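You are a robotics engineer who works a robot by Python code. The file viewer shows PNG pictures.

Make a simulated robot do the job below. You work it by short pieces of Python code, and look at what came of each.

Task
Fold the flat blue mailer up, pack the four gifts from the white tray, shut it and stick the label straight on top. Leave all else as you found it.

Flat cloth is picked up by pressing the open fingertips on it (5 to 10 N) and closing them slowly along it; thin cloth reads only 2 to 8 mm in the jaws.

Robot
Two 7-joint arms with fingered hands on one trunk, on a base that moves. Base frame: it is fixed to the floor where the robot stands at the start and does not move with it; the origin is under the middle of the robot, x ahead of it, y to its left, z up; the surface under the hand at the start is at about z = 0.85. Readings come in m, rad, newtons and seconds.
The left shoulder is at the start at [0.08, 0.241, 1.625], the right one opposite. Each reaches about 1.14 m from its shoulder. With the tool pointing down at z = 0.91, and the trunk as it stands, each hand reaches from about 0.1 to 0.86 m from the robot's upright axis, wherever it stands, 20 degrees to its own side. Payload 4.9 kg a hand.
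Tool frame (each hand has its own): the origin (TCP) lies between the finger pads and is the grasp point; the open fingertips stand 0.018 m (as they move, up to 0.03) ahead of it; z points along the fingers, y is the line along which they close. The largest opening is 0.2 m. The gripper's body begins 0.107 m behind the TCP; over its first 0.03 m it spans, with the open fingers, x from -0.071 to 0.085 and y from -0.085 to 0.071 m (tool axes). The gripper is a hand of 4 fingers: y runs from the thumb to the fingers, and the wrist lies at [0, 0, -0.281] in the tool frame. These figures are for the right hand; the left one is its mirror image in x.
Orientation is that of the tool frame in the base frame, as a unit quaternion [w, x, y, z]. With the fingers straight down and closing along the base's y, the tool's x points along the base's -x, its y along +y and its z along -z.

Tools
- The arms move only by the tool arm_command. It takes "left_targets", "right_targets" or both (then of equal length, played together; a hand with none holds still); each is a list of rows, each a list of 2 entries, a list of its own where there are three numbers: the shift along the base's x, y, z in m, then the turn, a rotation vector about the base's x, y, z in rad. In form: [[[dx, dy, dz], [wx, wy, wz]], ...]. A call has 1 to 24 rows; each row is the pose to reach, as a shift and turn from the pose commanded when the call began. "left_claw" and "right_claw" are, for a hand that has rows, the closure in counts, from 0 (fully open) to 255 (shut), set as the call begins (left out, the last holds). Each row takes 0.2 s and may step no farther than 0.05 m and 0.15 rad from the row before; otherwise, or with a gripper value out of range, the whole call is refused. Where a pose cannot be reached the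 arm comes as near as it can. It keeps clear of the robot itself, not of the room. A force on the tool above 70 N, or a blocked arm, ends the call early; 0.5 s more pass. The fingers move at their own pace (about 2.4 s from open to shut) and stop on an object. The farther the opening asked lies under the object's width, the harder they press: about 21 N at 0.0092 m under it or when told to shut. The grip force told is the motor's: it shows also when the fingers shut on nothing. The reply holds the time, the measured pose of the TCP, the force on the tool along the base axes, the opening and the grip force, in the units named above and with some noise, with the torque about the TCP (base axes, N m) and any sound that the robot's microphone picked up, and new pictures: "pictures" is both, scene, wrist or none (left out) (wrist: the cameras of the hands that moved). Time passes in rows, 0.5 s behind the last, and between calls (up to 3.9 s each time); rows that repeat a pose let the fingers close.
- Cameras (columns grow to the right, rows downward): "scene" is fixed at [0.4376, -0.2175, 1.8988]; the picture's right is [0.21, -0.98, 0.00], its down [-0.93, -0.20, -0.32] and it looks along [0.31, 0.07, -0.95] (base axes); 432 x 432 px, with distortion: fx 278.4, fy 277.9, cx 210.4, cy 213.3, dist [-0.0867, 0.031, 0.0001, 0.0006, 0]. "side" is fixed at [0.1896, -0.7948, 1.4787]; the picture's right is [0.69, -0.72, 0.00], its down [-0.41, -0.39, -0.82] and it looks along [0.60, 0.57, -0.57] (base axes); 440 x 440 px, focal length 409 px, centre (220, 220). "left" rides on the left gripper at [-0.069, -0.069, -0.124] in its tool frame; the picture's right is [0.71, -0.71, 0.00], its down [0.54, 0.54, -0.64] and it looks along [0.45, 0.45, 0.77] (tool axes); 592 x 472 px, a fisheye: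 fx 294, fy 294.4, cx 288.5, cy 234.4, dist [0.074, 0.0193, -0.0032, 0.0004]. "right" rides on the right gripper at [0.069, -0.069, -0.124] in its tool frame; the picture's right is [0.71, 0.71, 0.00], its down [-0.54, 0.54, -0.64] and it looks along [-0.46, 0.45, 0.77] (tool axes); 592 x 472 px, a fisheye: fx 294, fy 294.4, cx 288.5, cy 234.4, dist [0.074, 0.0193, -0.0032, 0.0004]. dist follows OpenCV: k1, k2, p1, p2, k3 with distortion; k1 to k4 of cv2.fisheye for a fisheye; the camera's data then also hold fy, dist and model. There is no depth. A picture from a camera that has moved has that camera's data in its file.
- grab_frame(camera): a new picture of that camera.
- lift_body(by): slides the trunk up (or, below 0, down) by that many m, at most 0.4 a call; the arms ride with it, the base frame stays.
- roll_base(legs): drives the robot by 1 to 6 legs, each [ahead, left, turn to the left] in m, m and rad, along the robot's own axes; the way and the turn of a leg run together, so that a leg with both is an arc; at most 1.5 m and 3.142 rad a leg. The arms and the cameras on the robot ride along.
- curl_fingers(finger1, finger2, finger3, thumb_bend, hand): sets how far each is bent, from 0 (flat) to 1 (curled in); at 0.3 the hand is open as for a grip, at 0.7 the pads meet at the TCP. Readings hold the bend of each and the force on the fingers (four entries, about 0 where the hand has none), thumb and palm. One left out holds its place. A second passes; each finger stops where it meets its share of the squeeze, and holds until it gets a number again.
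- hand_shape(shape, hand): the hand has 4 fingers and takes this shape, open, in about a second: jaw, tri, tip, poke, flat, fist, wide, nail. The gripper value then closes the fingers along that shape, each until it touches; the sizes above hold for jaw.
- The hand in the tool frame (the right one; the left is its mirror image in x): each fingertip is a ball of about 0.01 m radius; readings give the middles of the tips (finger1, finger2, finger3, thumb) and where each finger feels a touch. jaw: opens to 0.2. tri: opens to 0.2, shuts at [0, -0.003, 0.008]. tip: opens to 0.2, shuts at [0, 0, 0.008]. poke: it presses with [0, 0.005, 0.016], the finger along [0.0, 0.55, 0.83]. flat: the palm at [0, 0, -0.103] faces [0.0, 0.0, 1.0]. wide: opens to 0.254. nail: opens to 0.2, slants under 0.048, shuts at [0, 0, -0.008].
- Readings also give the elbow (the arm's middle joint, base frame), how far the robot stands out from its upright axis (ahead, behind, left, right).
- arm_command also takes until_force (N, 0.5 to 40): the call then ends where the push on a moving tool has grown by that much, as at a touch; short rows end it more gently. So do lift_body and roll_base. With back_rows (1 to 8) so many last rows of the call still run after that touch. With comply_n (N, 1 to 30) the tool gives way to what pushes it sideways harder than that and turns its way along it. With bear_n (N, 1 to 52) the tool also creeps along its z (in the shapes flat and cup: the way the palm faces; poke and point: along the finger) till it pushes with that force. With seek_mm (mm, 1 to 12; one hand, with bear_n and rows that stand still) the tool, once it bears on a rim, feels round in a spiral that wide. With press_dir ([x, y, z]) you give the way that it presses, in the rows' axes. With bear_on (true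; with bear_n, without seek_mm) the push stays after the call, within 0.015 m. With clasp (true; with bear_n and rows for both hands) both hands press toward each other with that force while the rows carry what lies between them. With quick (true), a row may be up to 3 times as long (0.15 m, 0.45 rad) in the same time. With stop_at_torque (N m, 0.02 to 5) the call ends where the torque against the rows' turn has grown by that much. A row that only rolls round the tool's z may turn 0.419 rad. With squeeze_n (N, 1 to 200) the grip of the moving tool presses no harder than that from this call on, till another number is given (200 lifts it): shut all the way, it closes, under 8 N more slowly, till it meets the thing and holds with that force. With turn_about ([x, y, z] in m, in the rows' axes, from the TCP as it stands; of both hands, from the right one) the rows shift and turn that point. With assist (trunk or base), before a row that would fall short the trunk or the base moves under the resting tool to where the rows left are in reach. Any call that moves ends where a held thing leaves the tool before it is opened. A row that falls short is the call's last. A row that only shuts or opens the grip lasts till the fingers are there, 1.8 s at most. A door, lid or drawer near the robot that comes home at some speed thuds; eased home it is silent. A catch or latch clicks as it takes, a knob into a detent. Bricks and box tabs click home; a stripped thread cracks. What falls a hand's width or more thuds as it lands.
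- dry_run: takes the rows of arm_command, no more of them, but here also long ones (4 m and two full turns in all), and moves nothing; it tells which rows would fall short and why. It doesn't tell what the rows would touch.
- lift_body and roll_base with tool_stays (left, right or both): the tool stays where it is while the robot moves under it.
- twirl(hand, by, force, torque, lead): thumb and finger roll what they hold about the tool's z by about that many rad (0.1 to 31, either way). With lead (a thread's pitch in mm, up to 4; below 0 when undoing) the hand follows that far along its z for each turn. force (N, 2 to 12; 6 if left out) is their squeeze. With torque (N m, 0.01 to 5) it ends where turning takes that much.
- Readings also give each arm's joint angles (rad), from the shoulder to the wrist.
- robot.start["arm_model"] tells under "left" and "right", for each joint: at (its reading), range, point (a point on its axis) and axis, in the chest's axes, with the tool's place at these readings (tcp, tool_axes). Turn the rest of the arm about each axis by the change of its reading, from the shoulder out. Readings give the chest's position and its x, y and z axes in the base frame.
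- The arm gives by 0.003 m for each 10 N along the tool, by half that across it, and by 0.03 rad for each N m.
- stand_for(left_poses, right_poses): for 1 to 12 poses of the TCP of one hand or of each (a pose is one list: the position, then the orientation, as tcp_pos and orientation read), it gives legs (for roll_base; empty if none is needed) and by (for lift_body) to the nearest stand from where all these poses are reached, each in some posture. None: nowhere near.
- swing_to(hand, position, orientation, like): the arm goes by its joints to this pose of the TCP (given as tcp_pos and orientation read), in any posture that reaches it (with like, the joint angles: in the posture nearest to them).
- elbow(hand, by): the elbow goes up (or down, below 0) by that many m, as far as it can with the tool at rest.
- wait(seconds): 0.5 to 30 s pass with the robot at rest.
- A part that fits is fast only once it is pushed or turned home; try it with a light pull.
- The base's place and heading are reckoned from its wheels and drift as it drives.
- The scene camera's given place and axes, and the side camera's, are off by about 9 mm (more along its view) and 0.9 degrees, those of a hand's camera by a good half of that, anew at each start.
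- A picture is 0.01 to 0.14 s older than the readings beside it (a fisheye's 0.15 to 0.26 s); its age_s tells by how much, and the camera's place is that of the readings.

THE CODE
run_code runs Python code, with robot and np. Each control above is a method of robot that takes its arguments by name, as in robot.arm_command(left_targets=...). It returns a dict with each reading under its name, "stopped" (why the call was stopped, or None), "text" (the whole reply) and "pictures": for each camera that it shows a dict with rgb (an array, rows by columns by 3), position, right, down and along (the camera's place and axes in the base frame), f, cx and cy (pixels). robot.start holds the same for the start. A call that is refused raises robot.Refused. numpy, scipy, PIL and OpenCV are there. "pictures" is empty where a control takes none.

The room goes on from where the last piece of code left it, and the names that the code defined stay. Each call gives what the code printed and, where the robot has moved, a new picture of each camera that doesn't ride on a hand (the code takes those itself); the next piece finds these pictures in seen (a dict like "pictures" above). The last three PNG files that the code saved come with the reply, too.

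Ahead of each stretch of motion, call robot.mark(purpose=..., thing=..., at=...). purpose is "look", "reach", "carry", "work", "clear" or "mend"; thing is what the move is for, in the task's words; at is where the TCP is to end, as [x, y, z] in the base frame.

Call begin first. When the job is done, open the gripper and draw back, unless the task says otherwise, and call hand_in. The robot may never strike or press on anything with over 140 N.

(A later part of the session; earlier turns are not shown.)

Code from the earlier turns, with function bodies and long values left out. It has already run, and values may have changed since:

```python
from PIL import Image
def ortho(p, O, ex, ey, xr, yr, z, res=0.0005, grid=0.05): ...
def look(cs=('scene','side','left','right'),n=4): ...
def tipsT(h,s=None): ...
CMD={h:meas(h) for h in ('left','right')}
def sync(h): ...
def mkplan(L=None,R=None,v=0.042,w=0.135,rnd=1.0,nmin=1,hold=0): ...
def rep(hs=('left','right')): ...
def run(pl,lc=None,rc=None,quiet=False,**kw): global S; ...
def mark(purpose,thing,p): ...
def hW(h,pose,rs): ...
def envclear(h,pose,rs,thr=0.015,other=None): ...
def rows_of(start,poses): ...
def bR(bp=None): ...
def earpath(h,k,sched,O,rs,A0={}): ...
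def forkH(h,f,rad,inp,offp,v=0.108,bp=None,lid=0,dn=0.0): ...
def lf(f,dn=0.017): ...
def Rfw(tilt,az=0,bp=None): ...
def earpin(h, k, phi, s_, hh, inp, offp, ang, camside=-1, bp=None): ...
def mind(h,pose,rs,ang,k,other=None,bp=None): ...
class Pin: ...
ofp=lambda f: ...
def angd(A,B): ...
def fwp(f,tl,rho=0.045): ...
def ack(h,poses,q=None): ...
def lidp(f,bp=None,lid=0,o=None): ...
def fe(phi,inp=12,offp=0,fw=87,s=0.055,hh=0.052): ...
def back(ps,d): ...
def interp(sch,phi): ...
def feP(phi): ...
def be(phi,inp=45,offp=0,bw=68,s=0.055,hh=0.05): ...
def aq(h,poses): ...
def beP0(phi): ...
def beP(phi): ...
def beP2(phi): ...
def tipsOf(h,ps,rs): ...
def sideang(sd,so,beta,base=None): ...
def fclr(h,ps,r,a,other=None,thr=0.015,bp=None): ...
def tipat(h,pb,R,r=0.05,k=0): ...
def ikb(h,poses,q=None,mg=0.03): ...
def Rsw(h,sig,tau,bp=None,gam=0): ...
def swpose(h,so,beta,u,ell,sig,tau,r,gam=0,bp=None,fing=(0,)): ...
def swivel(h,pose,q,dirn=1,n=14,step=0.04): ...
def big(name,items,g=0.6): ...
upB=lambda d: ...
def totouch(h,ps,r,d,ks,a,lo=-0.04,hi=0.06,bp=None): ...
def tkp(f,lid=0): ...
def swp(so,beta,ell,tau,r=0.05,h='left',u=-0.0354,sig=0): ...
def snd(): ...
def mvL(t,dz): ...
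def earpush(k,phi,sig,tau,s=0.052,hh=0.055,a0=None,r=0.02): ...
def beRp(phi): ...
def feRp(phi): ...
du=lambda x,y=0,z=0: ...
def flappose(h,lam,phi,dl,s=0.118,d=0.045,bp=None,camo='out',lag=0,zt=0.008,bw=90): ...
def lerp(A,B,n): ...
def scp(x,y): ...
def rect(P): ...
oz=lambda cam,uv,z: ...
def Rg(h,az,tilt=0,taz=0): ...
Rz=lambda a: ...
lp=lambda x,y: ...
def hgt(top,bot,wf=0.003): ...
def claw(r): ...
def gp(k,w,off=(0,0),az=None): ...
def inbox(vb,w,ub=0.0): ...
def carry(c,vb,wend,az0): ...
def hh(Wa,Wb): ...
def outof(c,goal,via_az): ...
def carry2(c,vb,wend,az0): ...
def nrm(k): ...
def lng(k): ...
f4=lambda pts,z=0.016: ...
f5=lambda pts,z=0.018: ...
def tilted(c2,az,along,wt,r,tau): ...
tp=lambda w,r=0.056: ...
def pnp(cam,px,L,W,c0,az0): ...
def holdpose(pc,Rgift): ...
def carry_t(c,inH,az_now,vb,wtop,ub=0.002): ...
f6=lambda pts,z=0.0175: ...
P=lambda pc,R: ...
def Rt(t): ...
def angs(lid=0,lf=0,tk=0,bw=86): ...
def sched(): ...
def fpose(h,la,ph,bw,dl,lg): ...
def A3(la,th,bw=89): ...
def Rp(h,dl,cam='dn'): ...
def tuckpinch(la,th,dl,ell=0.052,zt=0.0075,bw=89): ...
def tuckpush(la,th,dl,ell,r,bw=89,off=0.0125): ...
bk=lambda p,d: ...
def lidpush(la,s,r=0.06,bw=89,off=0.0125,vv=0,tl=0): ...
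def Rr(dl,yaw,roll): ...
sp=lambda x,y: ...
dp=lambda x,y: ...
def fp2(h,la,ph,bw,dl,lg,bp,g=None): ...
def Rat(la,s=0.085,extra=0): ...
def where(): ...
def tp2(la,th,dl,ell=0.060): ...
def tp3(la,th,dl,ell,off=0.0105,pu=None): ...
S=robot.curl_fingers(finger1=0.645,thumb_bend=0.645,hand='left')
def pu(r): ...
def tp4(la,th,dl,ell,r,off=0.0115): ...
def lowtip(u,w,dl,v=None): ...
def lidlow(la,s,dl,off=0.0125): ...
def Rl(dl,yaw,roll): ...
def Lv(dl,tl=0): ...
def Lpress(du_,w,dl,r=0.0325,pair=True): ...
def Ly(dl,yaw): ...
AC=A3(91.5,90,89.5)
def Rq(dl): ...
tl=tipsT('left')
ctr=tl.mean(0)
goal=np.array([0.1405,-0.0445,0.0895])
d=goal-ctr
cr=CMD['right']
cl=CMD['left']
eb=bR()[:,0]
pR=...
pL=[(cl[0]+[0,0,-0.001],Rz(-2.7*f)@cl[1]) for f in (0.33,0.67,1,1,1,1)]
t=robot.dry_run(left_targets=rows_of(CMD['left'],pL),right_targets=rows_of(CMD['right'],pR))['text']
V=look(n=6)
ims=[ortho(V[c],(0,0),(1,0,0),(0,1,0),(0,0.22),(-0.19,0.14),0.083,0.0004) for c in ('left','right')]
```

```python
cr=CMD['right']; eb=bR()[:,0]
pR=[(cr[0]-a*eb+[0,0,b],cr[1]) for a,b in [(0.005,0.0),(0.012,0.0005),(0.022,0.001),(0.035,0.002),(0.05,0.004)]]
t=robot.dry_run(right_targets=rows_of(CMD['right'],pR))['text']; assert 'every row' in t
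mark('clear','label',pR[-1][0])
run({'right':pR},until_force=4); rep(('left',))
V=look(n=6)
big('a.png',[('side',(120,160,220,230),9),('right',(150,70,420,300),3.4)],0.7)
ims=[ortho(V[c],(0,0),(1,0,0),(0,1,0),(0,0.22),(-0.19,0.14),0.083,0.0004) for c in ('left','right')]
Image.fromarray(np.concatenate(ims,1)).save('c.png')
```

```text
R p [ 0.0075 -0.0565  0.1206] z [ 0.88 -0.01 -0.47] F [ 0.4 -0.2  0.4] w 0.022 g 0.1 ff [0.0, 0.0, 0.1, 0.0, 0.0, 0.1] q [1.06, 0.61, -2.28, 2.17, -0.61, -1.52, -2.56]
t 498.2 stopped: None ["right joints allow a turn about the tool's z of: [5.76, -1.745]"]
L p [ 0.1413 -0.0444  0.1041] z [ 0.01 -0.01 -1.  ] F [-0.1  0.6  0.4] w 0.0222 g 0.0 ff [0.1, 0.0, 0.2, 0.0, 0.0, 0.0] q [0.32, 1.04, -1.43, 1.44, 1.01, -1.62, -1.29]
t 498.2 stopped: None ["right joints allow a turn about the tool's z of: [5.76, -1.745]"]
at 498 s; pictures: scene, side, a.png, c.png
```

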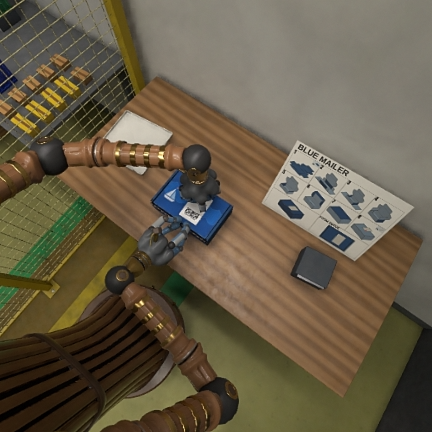

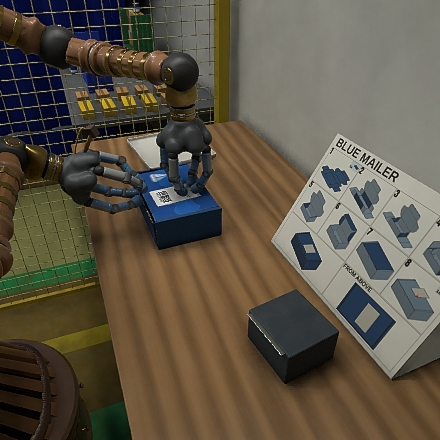

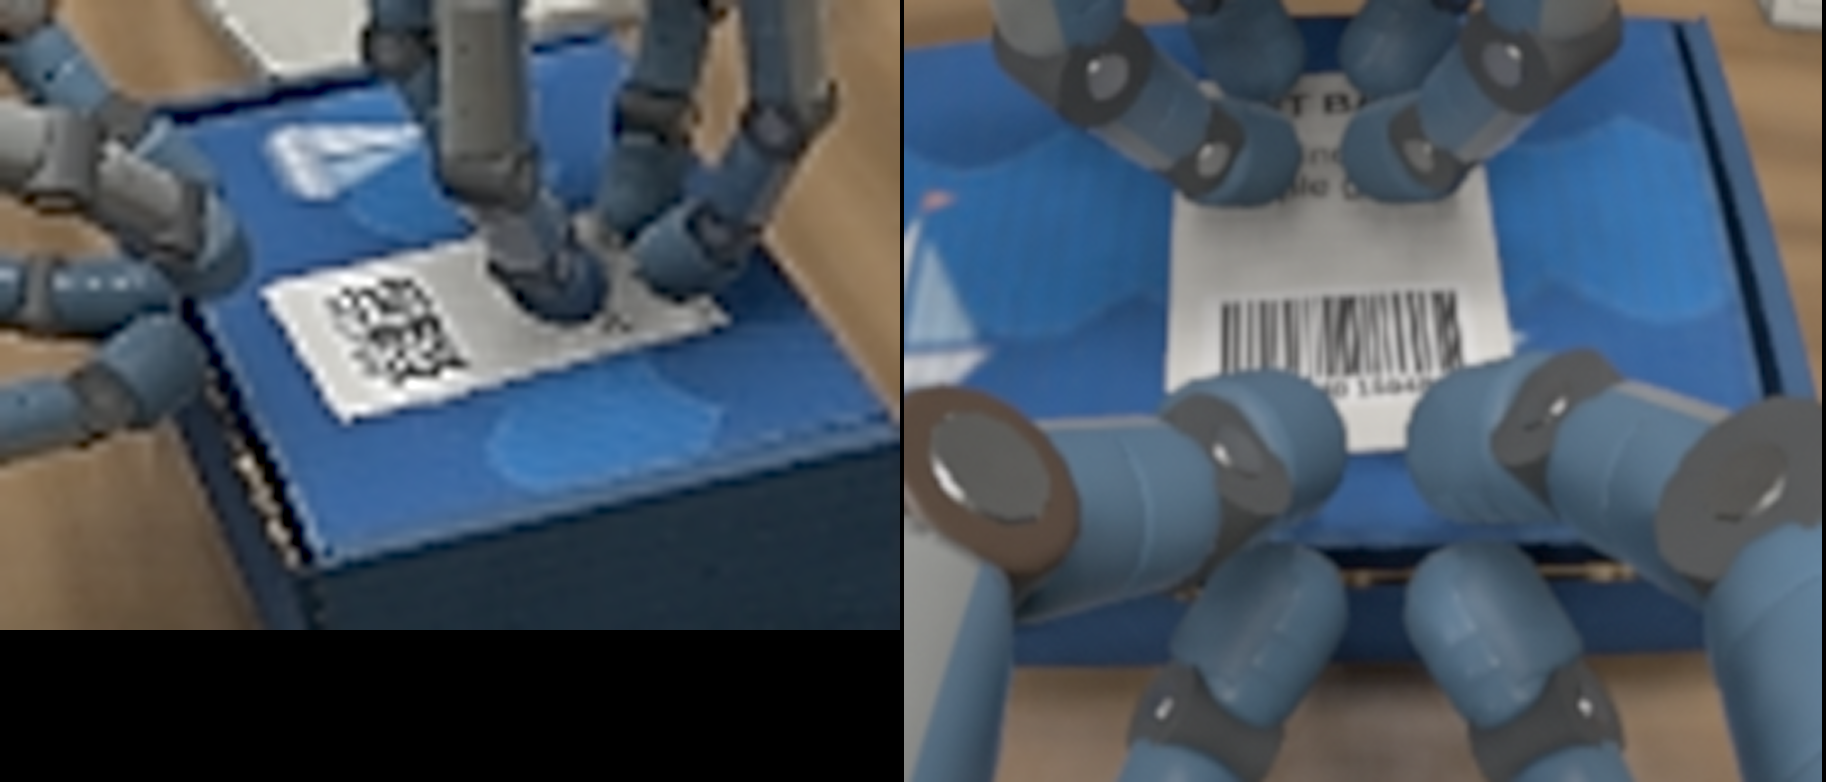

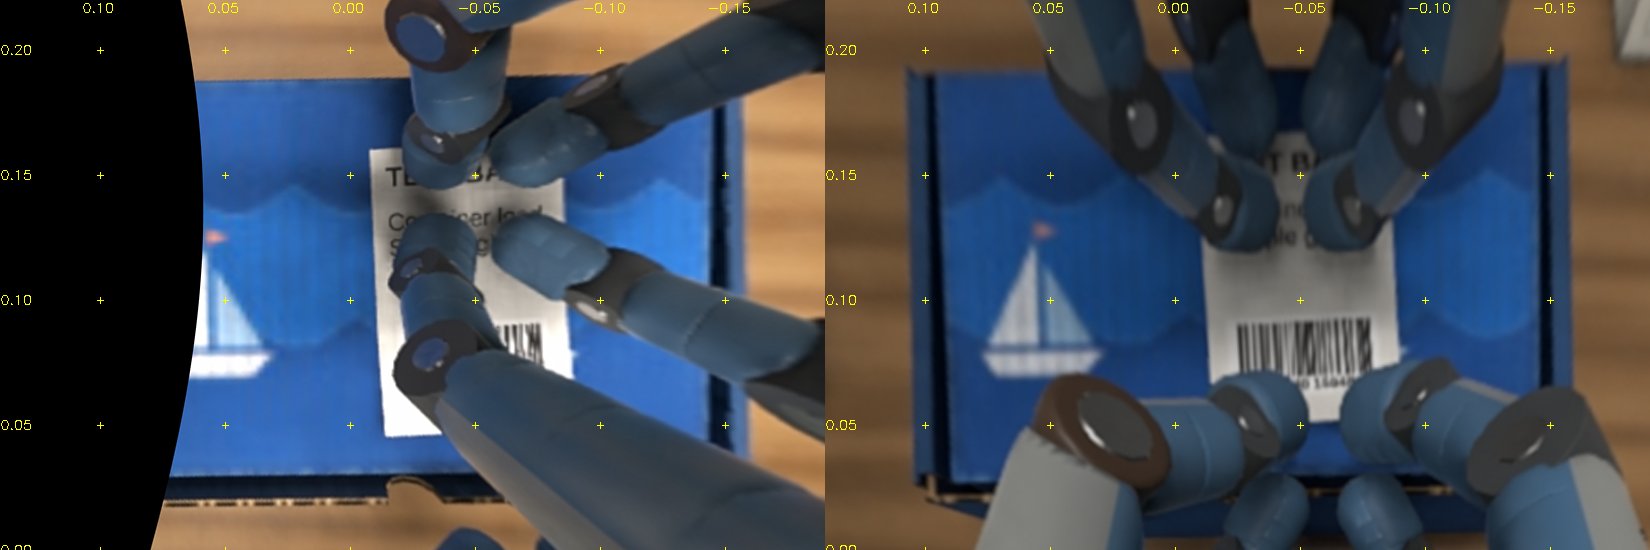

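```python
sync('left'); sync('right'); cl=CMD['left']; cr=CMD['right']
LT=np.array([0.103,-0.050,0]); 
def Lp(du_,w): return Lpress(du_,w,88.4,r=0.0325,pair=False)
pL=[(cl[0]+[-0.003,0,0.007],cl[1]),Lp(0.022,0.107),Lp(0.006,0.106),Lp(0,0.099),Lp(0,0.093),Lp(0,0.088),Lp(0,0.0862),Lp(0,0.0862)]
wr=[(cr[0]+[-0.035,-0.005,0.02],cr[1]),(np.array([-0.06,-0.17,0.19]),Rl(24,4,-90)),(np.array([-0.07,-0.27,0.24]),Rl(22,8,-90))]
pR=mkplan(R=wr,v=0.036)['right']; print(len(pR))
n=max(len(pL),len(pR)); pL+=[pL[-1]]*(n-len(pL)); pR+=[pR[-1]]*(n-len(pR))
dm=[]
for i in range(n):
    WL=hW('left',pL[i],[0.0325]*4); WR=hW('right',pR[i],[0.021]*4)
    dm.append(round(float((np.linalg.norm(WL[:,None,:3]-WR[None,:,:3],axis=2)-WL[:,None,3]-WR[None,:,3]).min()),3))
print(dm); Q,E,el=aq('right',pR); print(Q[-1].round(2),el[-1].round(2),E.max())
t=robot.dry_run(left_targets=rows_of(CMD['left'],pL),right_targets=rows_of(CMD['right'],pR))['text']; assert 'every row' in t and min(dm)>0.02
mark('work','label',pL[-1][0])
run({'left':pL,'right':pR},lc=claw(0.0325))
print(tipsT('left').round(4))
V=look(n=4)
big('a.png',[('side',(120,150,240,260),8),('left',(50,20,450,320),2.4)],0.7)
```

```text
8
[0.069, 0.07, 0.065, 0.078, 0.102, 0.126, 0.15, 0.177]
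[ 1.61  1.27 -2.57  2.57 -0.7  -1.13 -2.37] [-0.46 -0.69  0.44] 0.043003093539701276
Traceback (most recent call last):
  File "code347", line 14, in <module>
    t=robot.dry_run(left_targets=rows_of(CMD['left'],pL),right_targets=rows_of(CMD['right'],pR))['text']; assert 'every row' in t and min(dm)>0.02
                                                                                                                 ^^^^^^^^^^^^^^^^^^^^^^^^^^^^^^^^^
AssertionError
at 498 s; pictures: scene, side
```

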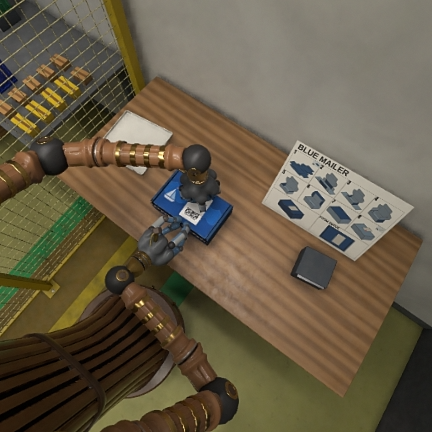

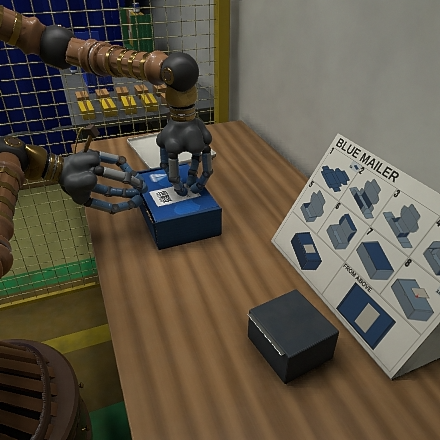

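```python
wr=[(cr[0]+[-0.03,-0.01,0.015],Rl(25,0,-90)),(np.array([-0.03,-0.17,0.165]),Rl(17,4,-90)),(np.array([-0.02,-0.31,0.18]),Rl(10,8,-90))]
pR=mkplan(R=wr,v=0.036)['right']; pL=pL[:8]; print(len(pR))
n=max(len(pL),len(pR)); pL+=[pL[-1]]*(n-len(pL)); pR+=[pR[-1]]*(n-len(pR))
Q,E,el=aq('right',pR); print(Q[-1].round(2),el[-1].round(2),E.max())
print([min(fclr('right',ps,0.021,AC,thr=0.1).values(),default=99) for ps in pR],envclear('right',pR[-1],[0.11]*4,0.05))
t=robot.dry_run(left_targets=rows_of(CMD['left'],pL),right_targets=rows_of(CMD['right'],pR))['text']; print(t[:150]); assert 'every row' in t
mark('work','label',pL[-1][0])
run({'left':pL,'right':pR},lc=claw(0.0325))
print(tipsT('left').round(4))
V=look(n=4)
big('a.png',[('side',(120,150,240,260),8),('left',(50,20,450,320),2.4)],0.7)
```

```text
8
[ 1.79  1.12 -2.57  2.3  -1.11 -0.81 -2.12] [-0.53 -0.66  0.38] 0.053937748422598554
[37, 52, 61, 68, 79, 98, 99, 99] {}
right hand would fall short: row 4, 5, 6, 7, 8 (row 4: joint 3 at its end (1 is at the shoulder); short by 0.011 m and 0.017 rad; another posture of t
Traceback (most recent call last):
  File "code348", line 7, in <module>
    t=robot.dry_run(left_targets=rows_of(CMD['left'],pL),right_targets=rows_of(CMD['right'],pR))['text']; print(t[:150]); assert 'every row' in t
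                                                                                                                                 ^^^^^^^^^^^^^^^^
AssertionError
at 498 s; pictures: scene, side
```

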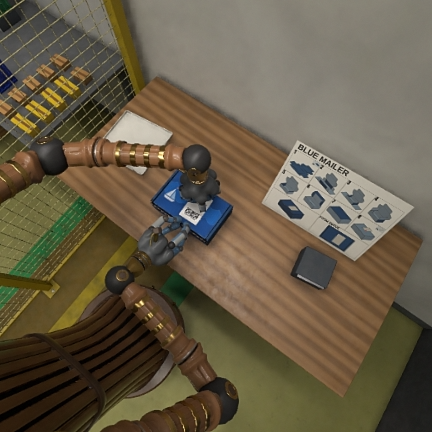

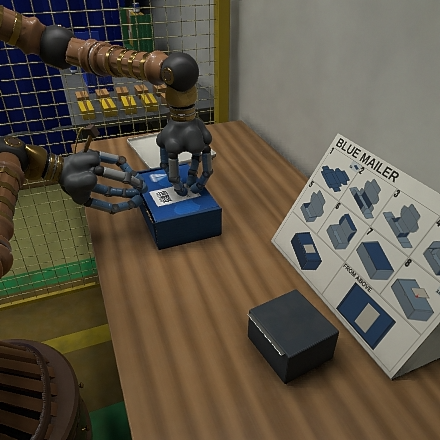

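```python
best=None
for dl_e,ue,roll in [(28,0.04,-90),(28,0.03,-90),(35,0.04,-90),(20,0.04,-90)]:
    wr=[(cr[0]+[-0.012,-0.025,0.012],Rl(28,0,-90)),(np.array([0.005,-0.16,0.155]),Rl((28+dl_e)/2,3,-90)),(np.array([ue,-0.33,0.18]),Rl(dl_e,8,roll))]
    pR=mkplan(R=wr,v=0.037)['right']; Q,E,el=aq('right',pR)
    t=robot.dry_run(right_targets=rows_of(CMD['right'],pR))['text']
    print(dl_e,ue,len(pR),Q[-1].round(2),el[-1].round(2),Q[:,2].min().round(2),E.max().round(4),t[:40],[min(fclr('right',ps,0.021,AC,thr=0.1).values(),default=99) for ps in pR],envclear('right',pR[-1],[0.11]*4,0.05),fclr('right',pR[-1],0.11,AC,thr=0.1))
    if best is None and 'every row' in t and E.max()<0.002: best=pR
```

```text
28 0.04 8 [ 1.51  1.31 -2.36  2.35 -0.39 -0.89 -2.34] [-0.41 -0.69  0.47] -2.39 0.0 every row is in reach
right fingertips a [28, 37, 43, 52, 72, 98, 99, 99] {} {'f2:table': 96, 'f3:fw': 95, 'f3:feR': 95, 'f3:soR': 93, 'f3:ssR': 93, 'f3:table': 96}
28 0.03 8 [ 1.52  1.32 -2.38  2.37 -0.41 -0.9  -2.33] [-0.41 -0.69  0.47] -2.4 0.0 every row is in reach
right fingertips a [27, 37, 44, 52, 72, 99, 99, 99] {} {'f2:table': 96, 'f3:fw': 97, 'f3:feR': 98, 'f3:soR': 96, 'f3:ssR': 96, 'f3:table': 96}
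35 0.04 8 [ 1.49  1.32 -2.27  2.37 -0.12 -0.91 -2.5 ] [-0.4  -0.69  0.47] -2.35 0.0 every row is in reach
right fingertips a [28, 37, 44, 52, 72, 99, 99, 99] {} {'f2:table': 100, 'f3:fw': 99, 'f3:feR': 100, 'f3:soR': 97, 'f3:ssR': 97, 'f3:table': 100}
20 0.04 8 [ 1.51  1.29 -2.44  2.3  -0.69 -0.9  -2.15] [-0.41 -0.69  0.46] -2.46 0.0 every row is in reach
right fingertips a [27, 37, 43, 52, 71, 95, 99, 99] {} {'f2:table': 92, 'f3:fw': 91, 'f3:lid': 100, 'f3:feR': 91, 'f3:soR': 88, 'f3:ssR': 88, 'f3:siR': 97, 'f3:table': 92}
at 498 s; pictures: scene, side
```

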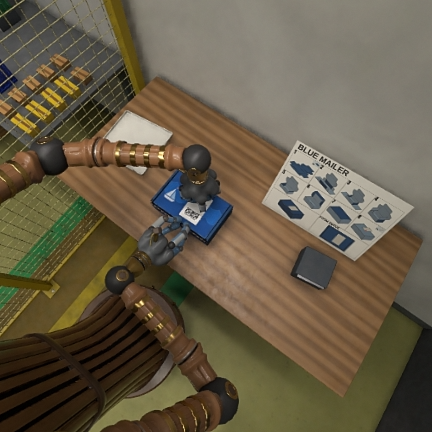

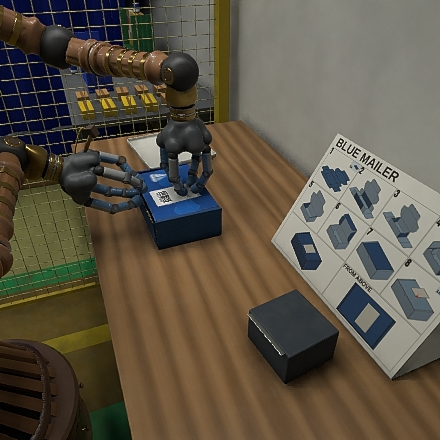

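```python
pR=best; pL=pL[:8]
dm=[]
for i in range(8):
    WL=hW('left',pL[i],[0.0325]*4); WR=hW('right',pR[i],[0.021]*4)
    dm.append(round(float((np.linalg.norm(WL[:,None,:3]-WR[None,:,:3],axis=2)-WL[:,None,3]-WR[None,:,3]).min()),3))
print(dm)
t=robot.dry_run(left_targets=rows_of(CMD['left'],pL),right_targets=rows_of(CMD['right'],pR))['text']; assert 'every row' in t and min(dm)>0.02
mark('work','label',pL[-1][0])
run({'left':pL,'right':pR},lc=claw(0.0325))
print(tipsT('left').round(4))
V=look(n=4)
big('a.png',[('side',(120,150,240,260),8),('left',(50,20,450,320),2.4)],0.7)
```

```text
[0.052, 0.037, 0.032, 0.056, 0.088, 0.114, 0.144, 0.175]
L p [ 0.1037 -0.051   0.103 ] z [ 0.03  0.   -1.  ] F [-2.6  2.1 19.4] w 0.0443 g 0.1 ff [3.9, 4.4, 3.4, 0.0, 7.8, 0.0] q [0.36, 1.0, -1.47, 1.57, 0.96, -1.65, -1.2]
R p [ 0.0385 -0.3266  0.1808] z [ 0.87  0.12 -0.47] F [-0.5  0.8  0.7] w 0.022 g 0.0 ff [0.1, 0.0, 0.1, 0.0, 0.0, 0.0] q [1.51, 1.31, -2.36, 2.36, -0.39, -0.91, -2.34]
t 501.0 stopped: None ["left joints allow a turn about the tool's z of: [1.92, -4.887]", "right joints allow a turn about the tool's z of: [5.934, -1.047]"]
[[ 0.0806 -0.0289  0.0946]
 [ 0.0823 -0.0731  0.0942]
 [ 0.1273 -0.073   0.0953]
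 [ 0.127  -0.0275  0.0961]]
at 501 s; pictures: scene, side, a.png
```

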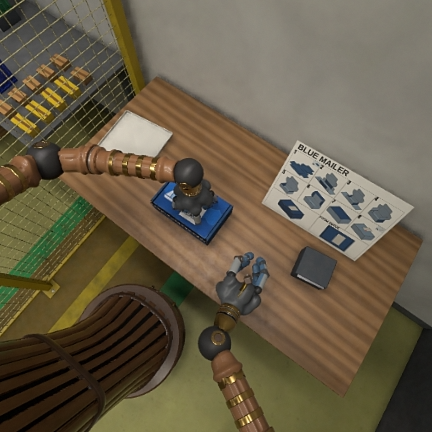

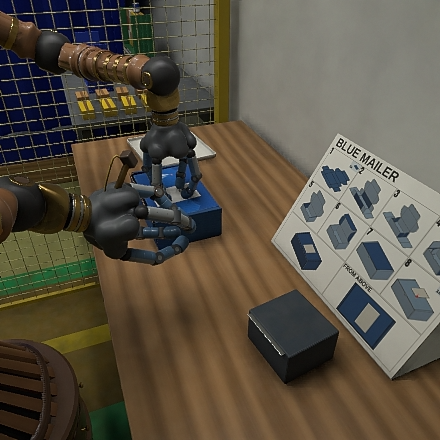

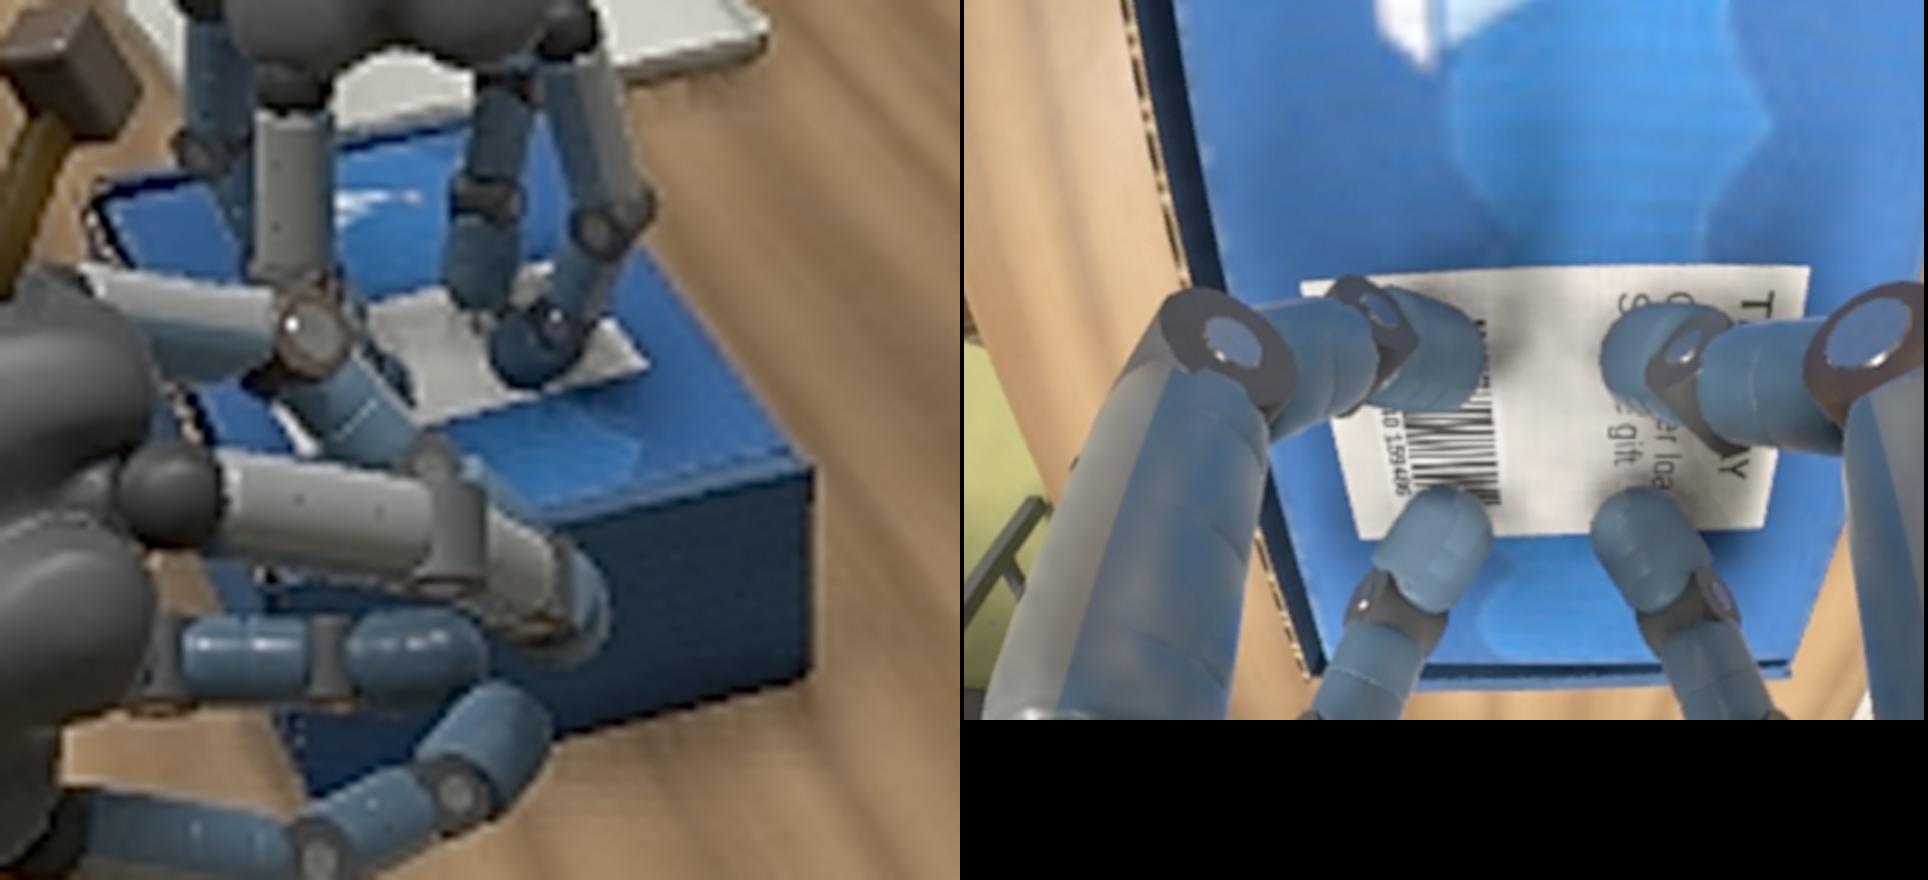

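```python
pL=[Lp(0,0.096),Lp(-0.004,0.104),Lp(-0.019,0.104),Lp(-0.024,0.097),Lp(-0.024,0.090),Lp(-0.024,0.0855),Lp(-0.024,0.0855)]
cr=CMD['right']; pR=[(cr[0]+np.array([0,-0.04,0.02])*min(1,(i+1)/5),cr[1]) for i in range(len(pL))]
print(envclear('right',pR[-1],[0.11]*4,0.06),fclr('right',pR[0],0.11,AC,thr=0.1))
t=robot.dry_run(left_targets=rows_of(CMD['left'],pL),right_targets=rows_of(CMD['right'],pR))['text']; print(t[:60]); assert 'every row' in t
mark('work','label',pL[-1][0])
run({'left':pL,'right':pR},rc=0)
print(tipsT('left').round(4))
V=look(n=4)
big('a.png',[('side',(120,150,240,260),8),('left',(50,20,450,320),2.4)],0.7)
```

```text
{} {'f2:table': 100, 'f3:table': 100}
every row is in reach
left fingertips at the last pose, as n
L p [ 0.0801 -0.0497  0.1022] z [ 0.03 -0.   -1.  ] F [-0.6 -0.1 17.6] w 0.0462 g 4.3 ff [4.9, 3.9, 1.2, 0.0, 7.5, 0.0] q [0.39, 0.97, -1.48, 1.64, 0.95, -1.67, -1.17]
R p [ 0.0397 -0.3676  0.2   ] z [ 0.87  0.12 -0.47] F [-0.   0.5  0.6] w 0.1835 g 0.1 ff [0.0, 0.0, 0.0, 0.0, 0.0, 0.0] q [1.56, 1.4, -2.34, 2.37, -0.37, -0.82, -2.3]
t 502.9 stopped: None ["left joints allow a turn about the tool's z of: [1.92, -4.712]", "right joints allow a turn about the tool's z of: [5.934, -1.222]"]
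[[ 0.057  -0.0277  0.0937]
 [ 0.0586 -0.0718  0.0936]
 [ 0.1035 -0.0719  0.0946]
 [ 0.1021 -0.0275  0.0955]]
at 503 s; pictures: scene, side, a.png
```

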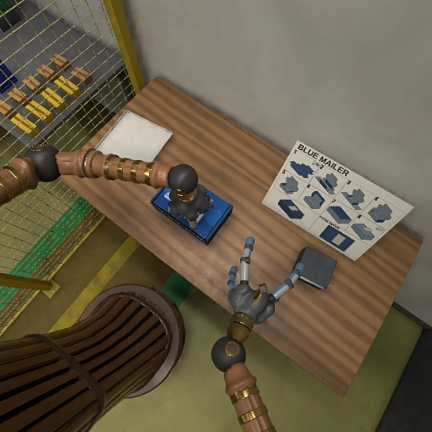

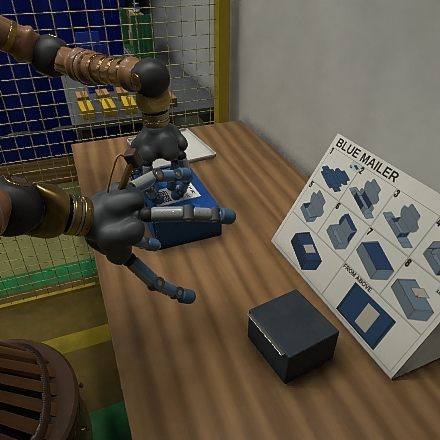

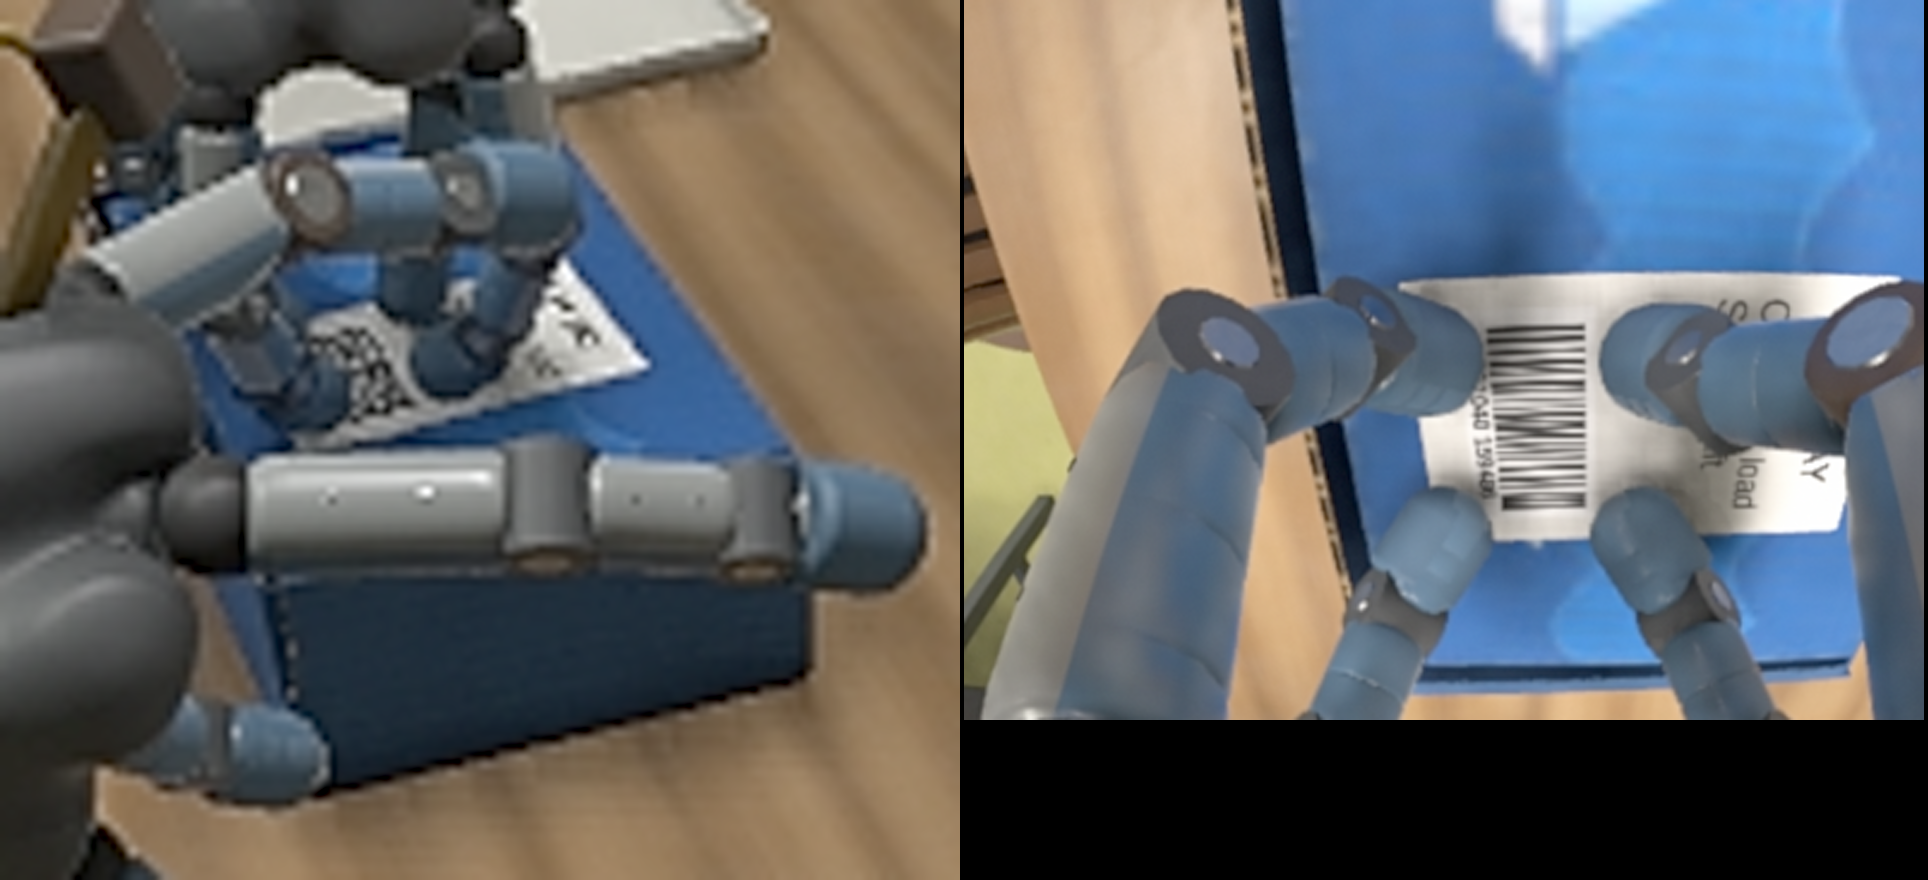

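```python
cl=CMD['left']
pL=[(cl[0]+np.array(d),cl[1]) for d in [(0,0,0.012),(0,0.003,0.035),(0.005,0.015,0.065),(0.012,0.04,0.09),(0.018,0.07,0.105)]]
t=robot.dry_run(left_targets=rows_of(CMD['left'],pL))['text']; print(t[:60]); assert 'every row' in t
mark('clear','label',pL[-1][0])
run({'left':pL})
V=look(n=8)
big('a.png',[('side',(120,150,240,260),8),('scene',(140,160,250,255),9)],0.7)
ims=[ortho(V[c],(0,0),(1,0,0),(0,1,0),(0,0.22),(-0.19,0.14),0.082,0.0004) for c in ('left','scene')]
Image.fromarray(np.concatenate(ims,1)).save('c.png')
big('b.png',[('left',(0,0,592,472),1.6),('right',(0,0,592,472),1.6)],0.7)
```

```text
every row is in reach
left fingertips at the last pose, as n
L p [ 0.079  -0.0496  0.1138] z [ 0.03  0.01 -1.  ] F [-0.1 -0.   0.1] w 0.0446 g 0.1 ff [0.0, 0.0, 0.0, 0.0, 0.0, 0.0] q [0.39, 0.99, -1.48, 1.66, 0.96, -1.69, -1.15]
t 504.1 stopped: stopped in row 3 (left hand): the held thing left the tool; the commanded pose is now the measured one ["left joints allow a turn about the tool's z of: [1.92, -4.538]", 'stopped in row 3 (left hand): the held thing left the tool; the commanded pose is now the measured one']
at 504 s; pictures: scene, side, a.png, c.png, b.png
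```

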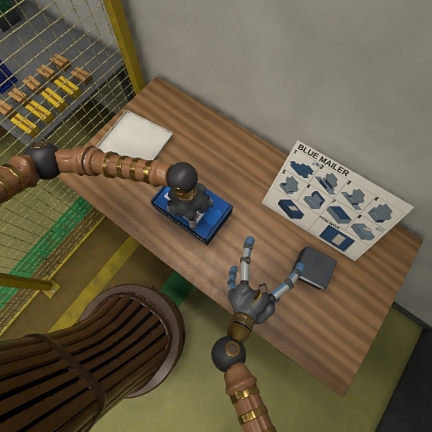

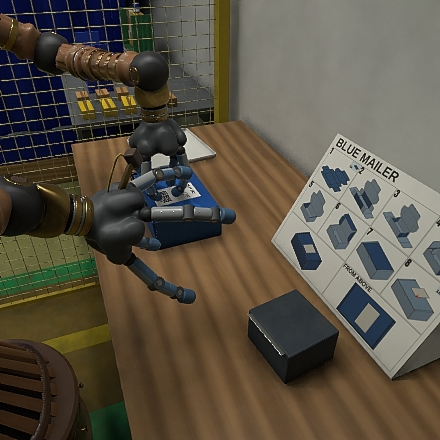

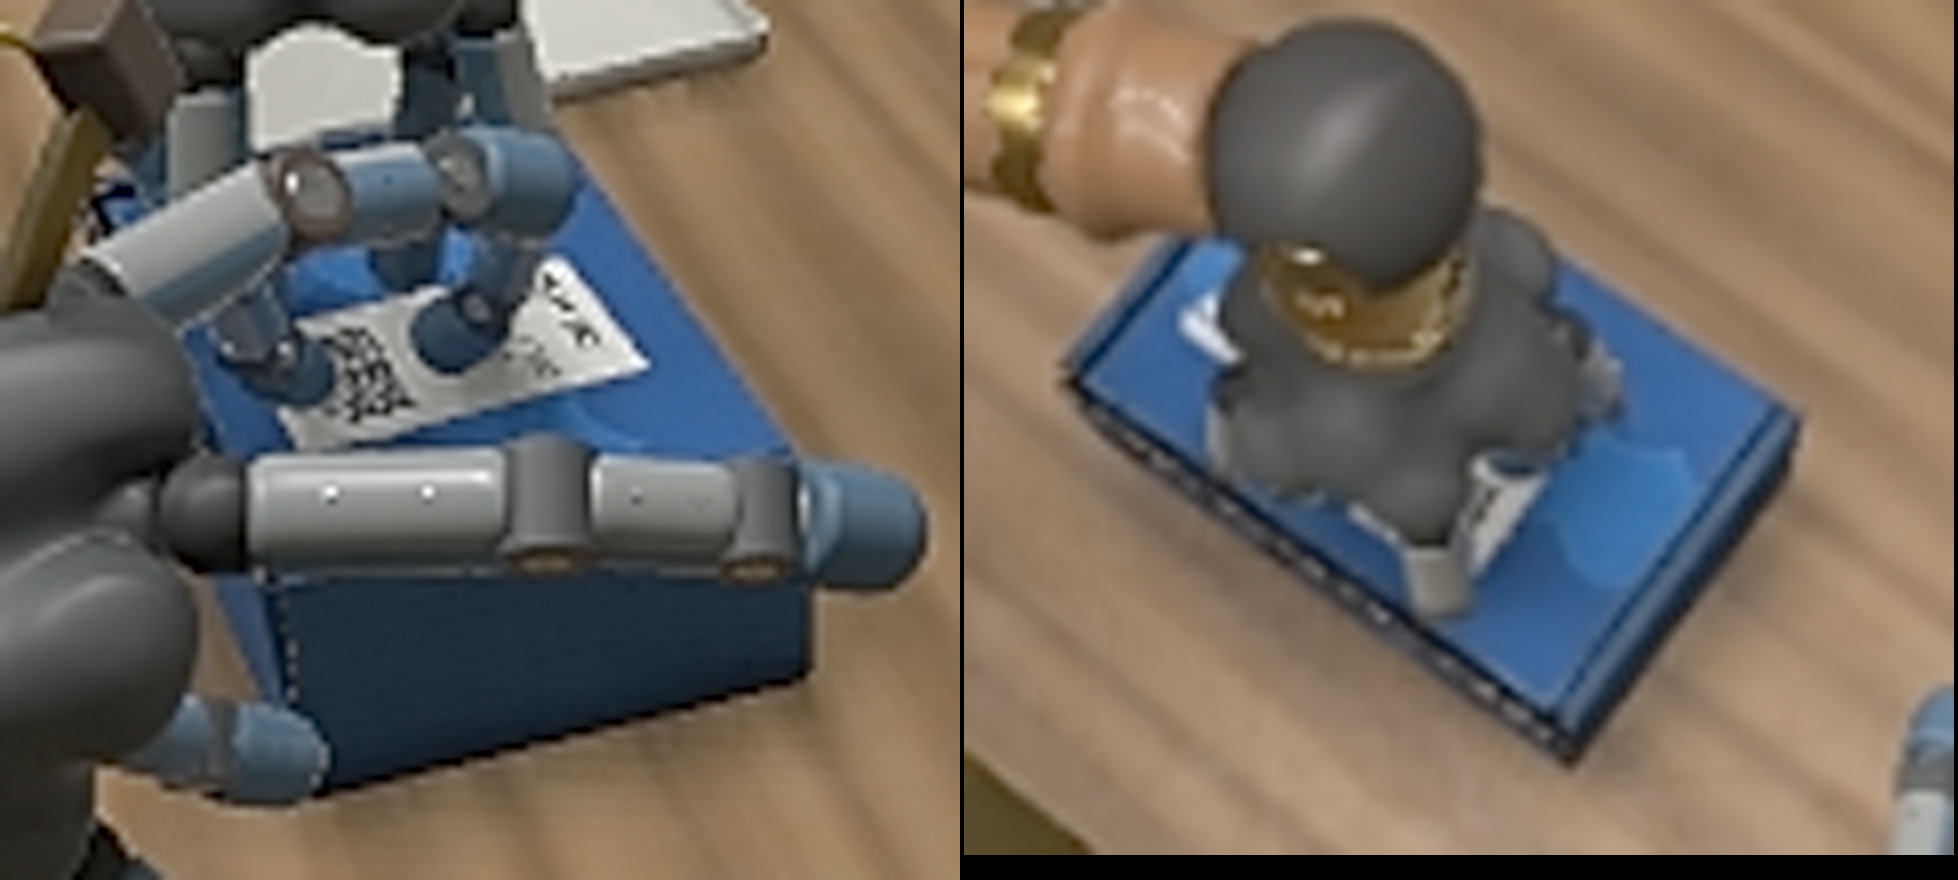

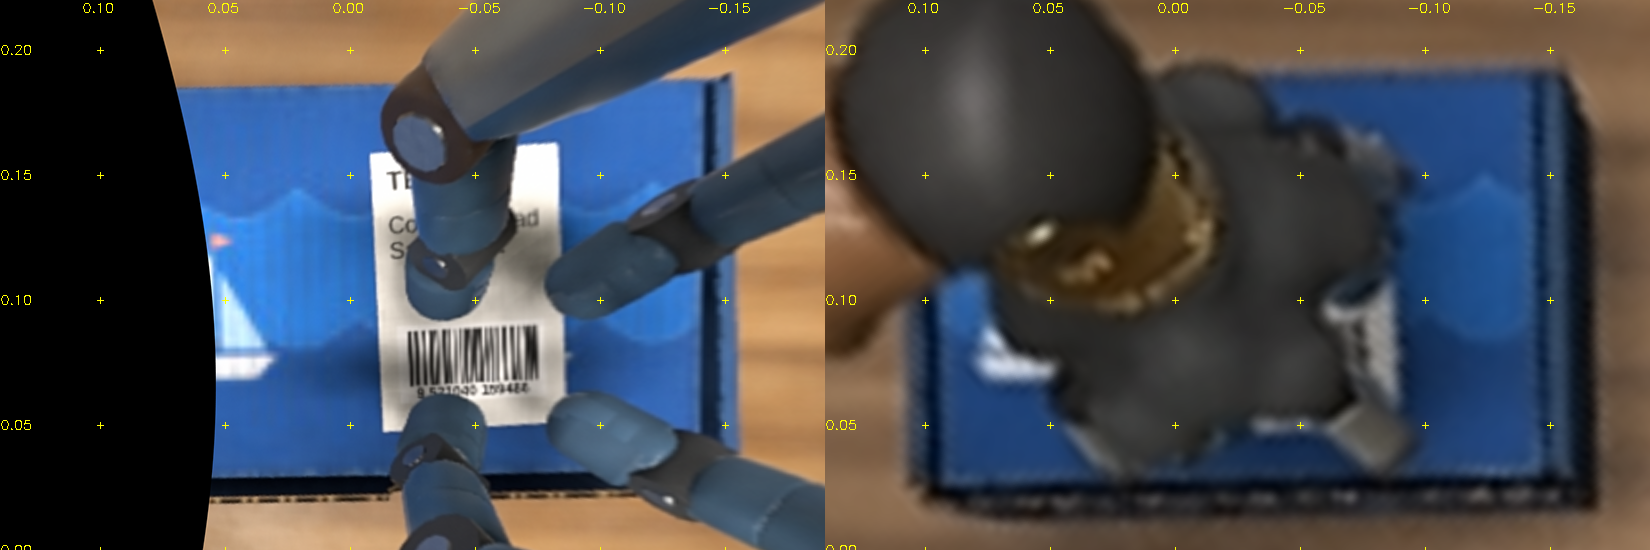

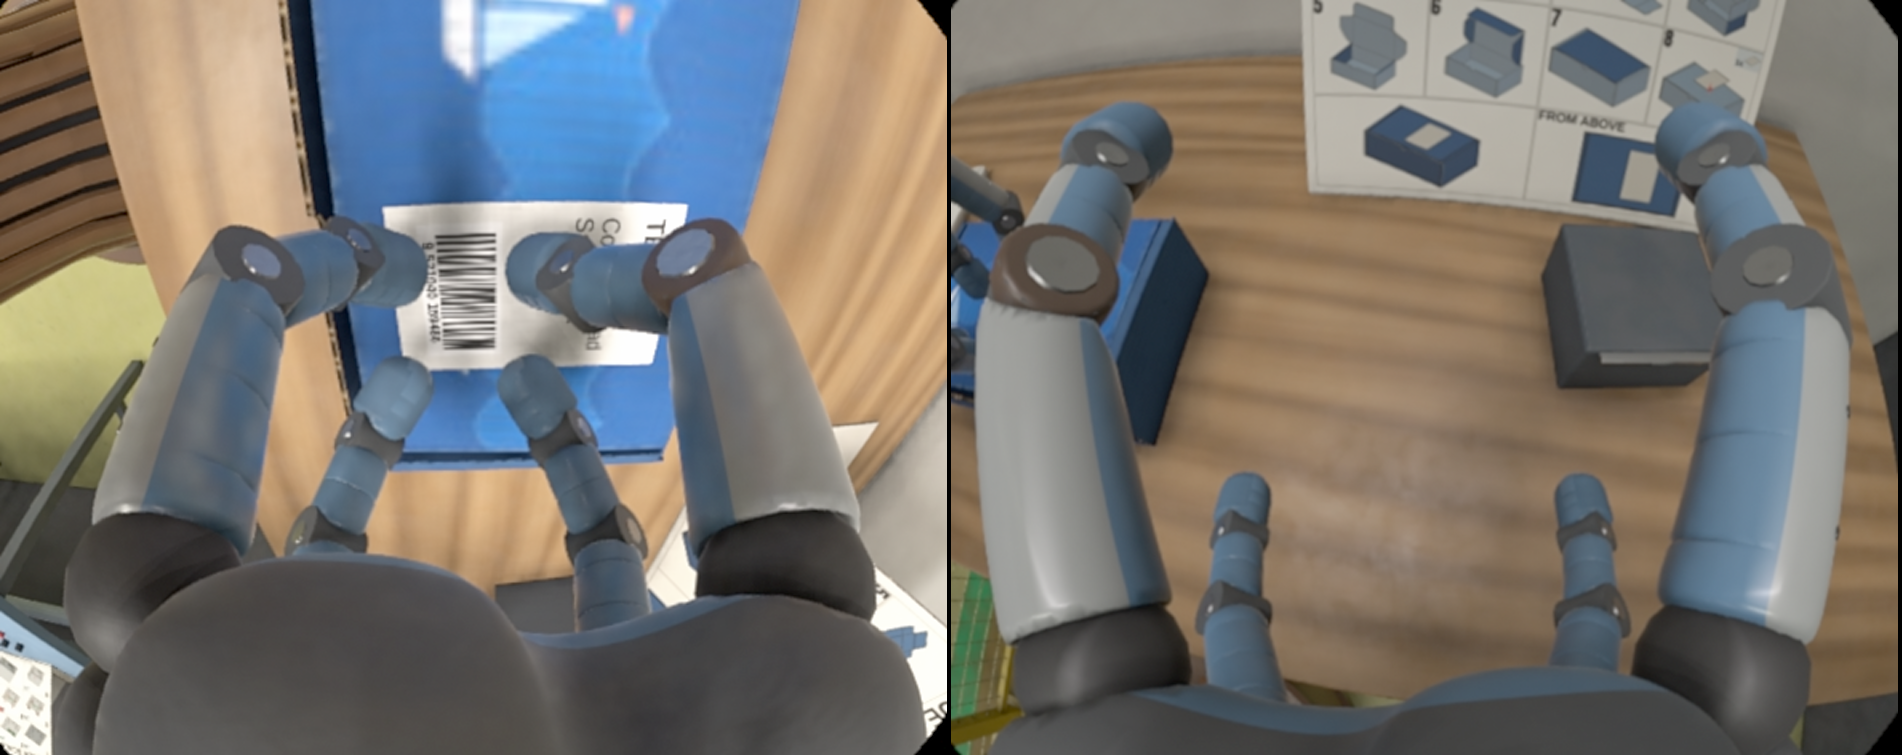

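```python
cl=CMD['left']
wl=[(cl[0]+[0,0.008,0.05],cl[1]),(np.array([0.085,0.05,0.23]),cl[1]),(np.array([0.09,0.19,0.26]),cl[1])]
pL=mkplan(L=wl,v=0.032)['left']; Q,E,el=aq('left',pL); print(len(pL),Q[-1].round(2),el[-1].round(2),el[:,1].max().round(2),E.max())
print([min(fclr('left',ps,min(0.11,0.0325+0.0084*(i+1)),AC,thr=0.1).values(),default=99) for i,ps in enumerate(pL)],envclear('left',pL[-1],[0.11]*4,0.08))
t=robot.dry_run(left_targets=rows_of(CMD['left'],pL))['text']; print(t[:60]); assert 'every row' in t and el[:,1].max()<0.56
mark('clear','blue mailer',pL[-1][0])
run({'left':pL},lc=0)
V=look(n=8)
big('a.png',[('side',(0,0,440,440),2.1),('scene',(0,0,432,432),2.1)],0.8)
ims=[ortho(V[c],(0,0),(1,0,0),(0,1,0),(0,0.22),(-0.19,0.14),0.082,0.0004) for c in ('left','scene')]
Image.fromarray(np.concatenate(ims,1)).save('c.png')
big('b.png',[('left',(0,0,592,472),1.6),('right',(0,0,592,472),1.6)],0.7)
```

```text
10 [ 0.83  1.12 -1.37  1.9   1.17 -1.88 -1.4 ] [-0.18  0.49  0.43] 0.49 3.903956773351126e-06
[41, 66, 85, 99, 99, 99, 99, 99, 99, 99] {}
every row is in reach
left fingertips at the last pose, as n
L p [0.0884 0.1912 0.2581] z [ 0.03  0.   -1.  ] F [-1.  -0.5 -0.3] w 0.1993 g 0.0 ff [0.0, 0.0, 0.1, 0.0, 0.0, 0.0] q [0.87, 1.29, -1.51, 1.93, 1.3, -1.71, -1.33]
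t 506.7 stopped: None ["left joints allow a turn about the tool's z of: [1.571, -4.363]"]
at 507 s; pictures: scene, side, a.png, c.png, b.png
```

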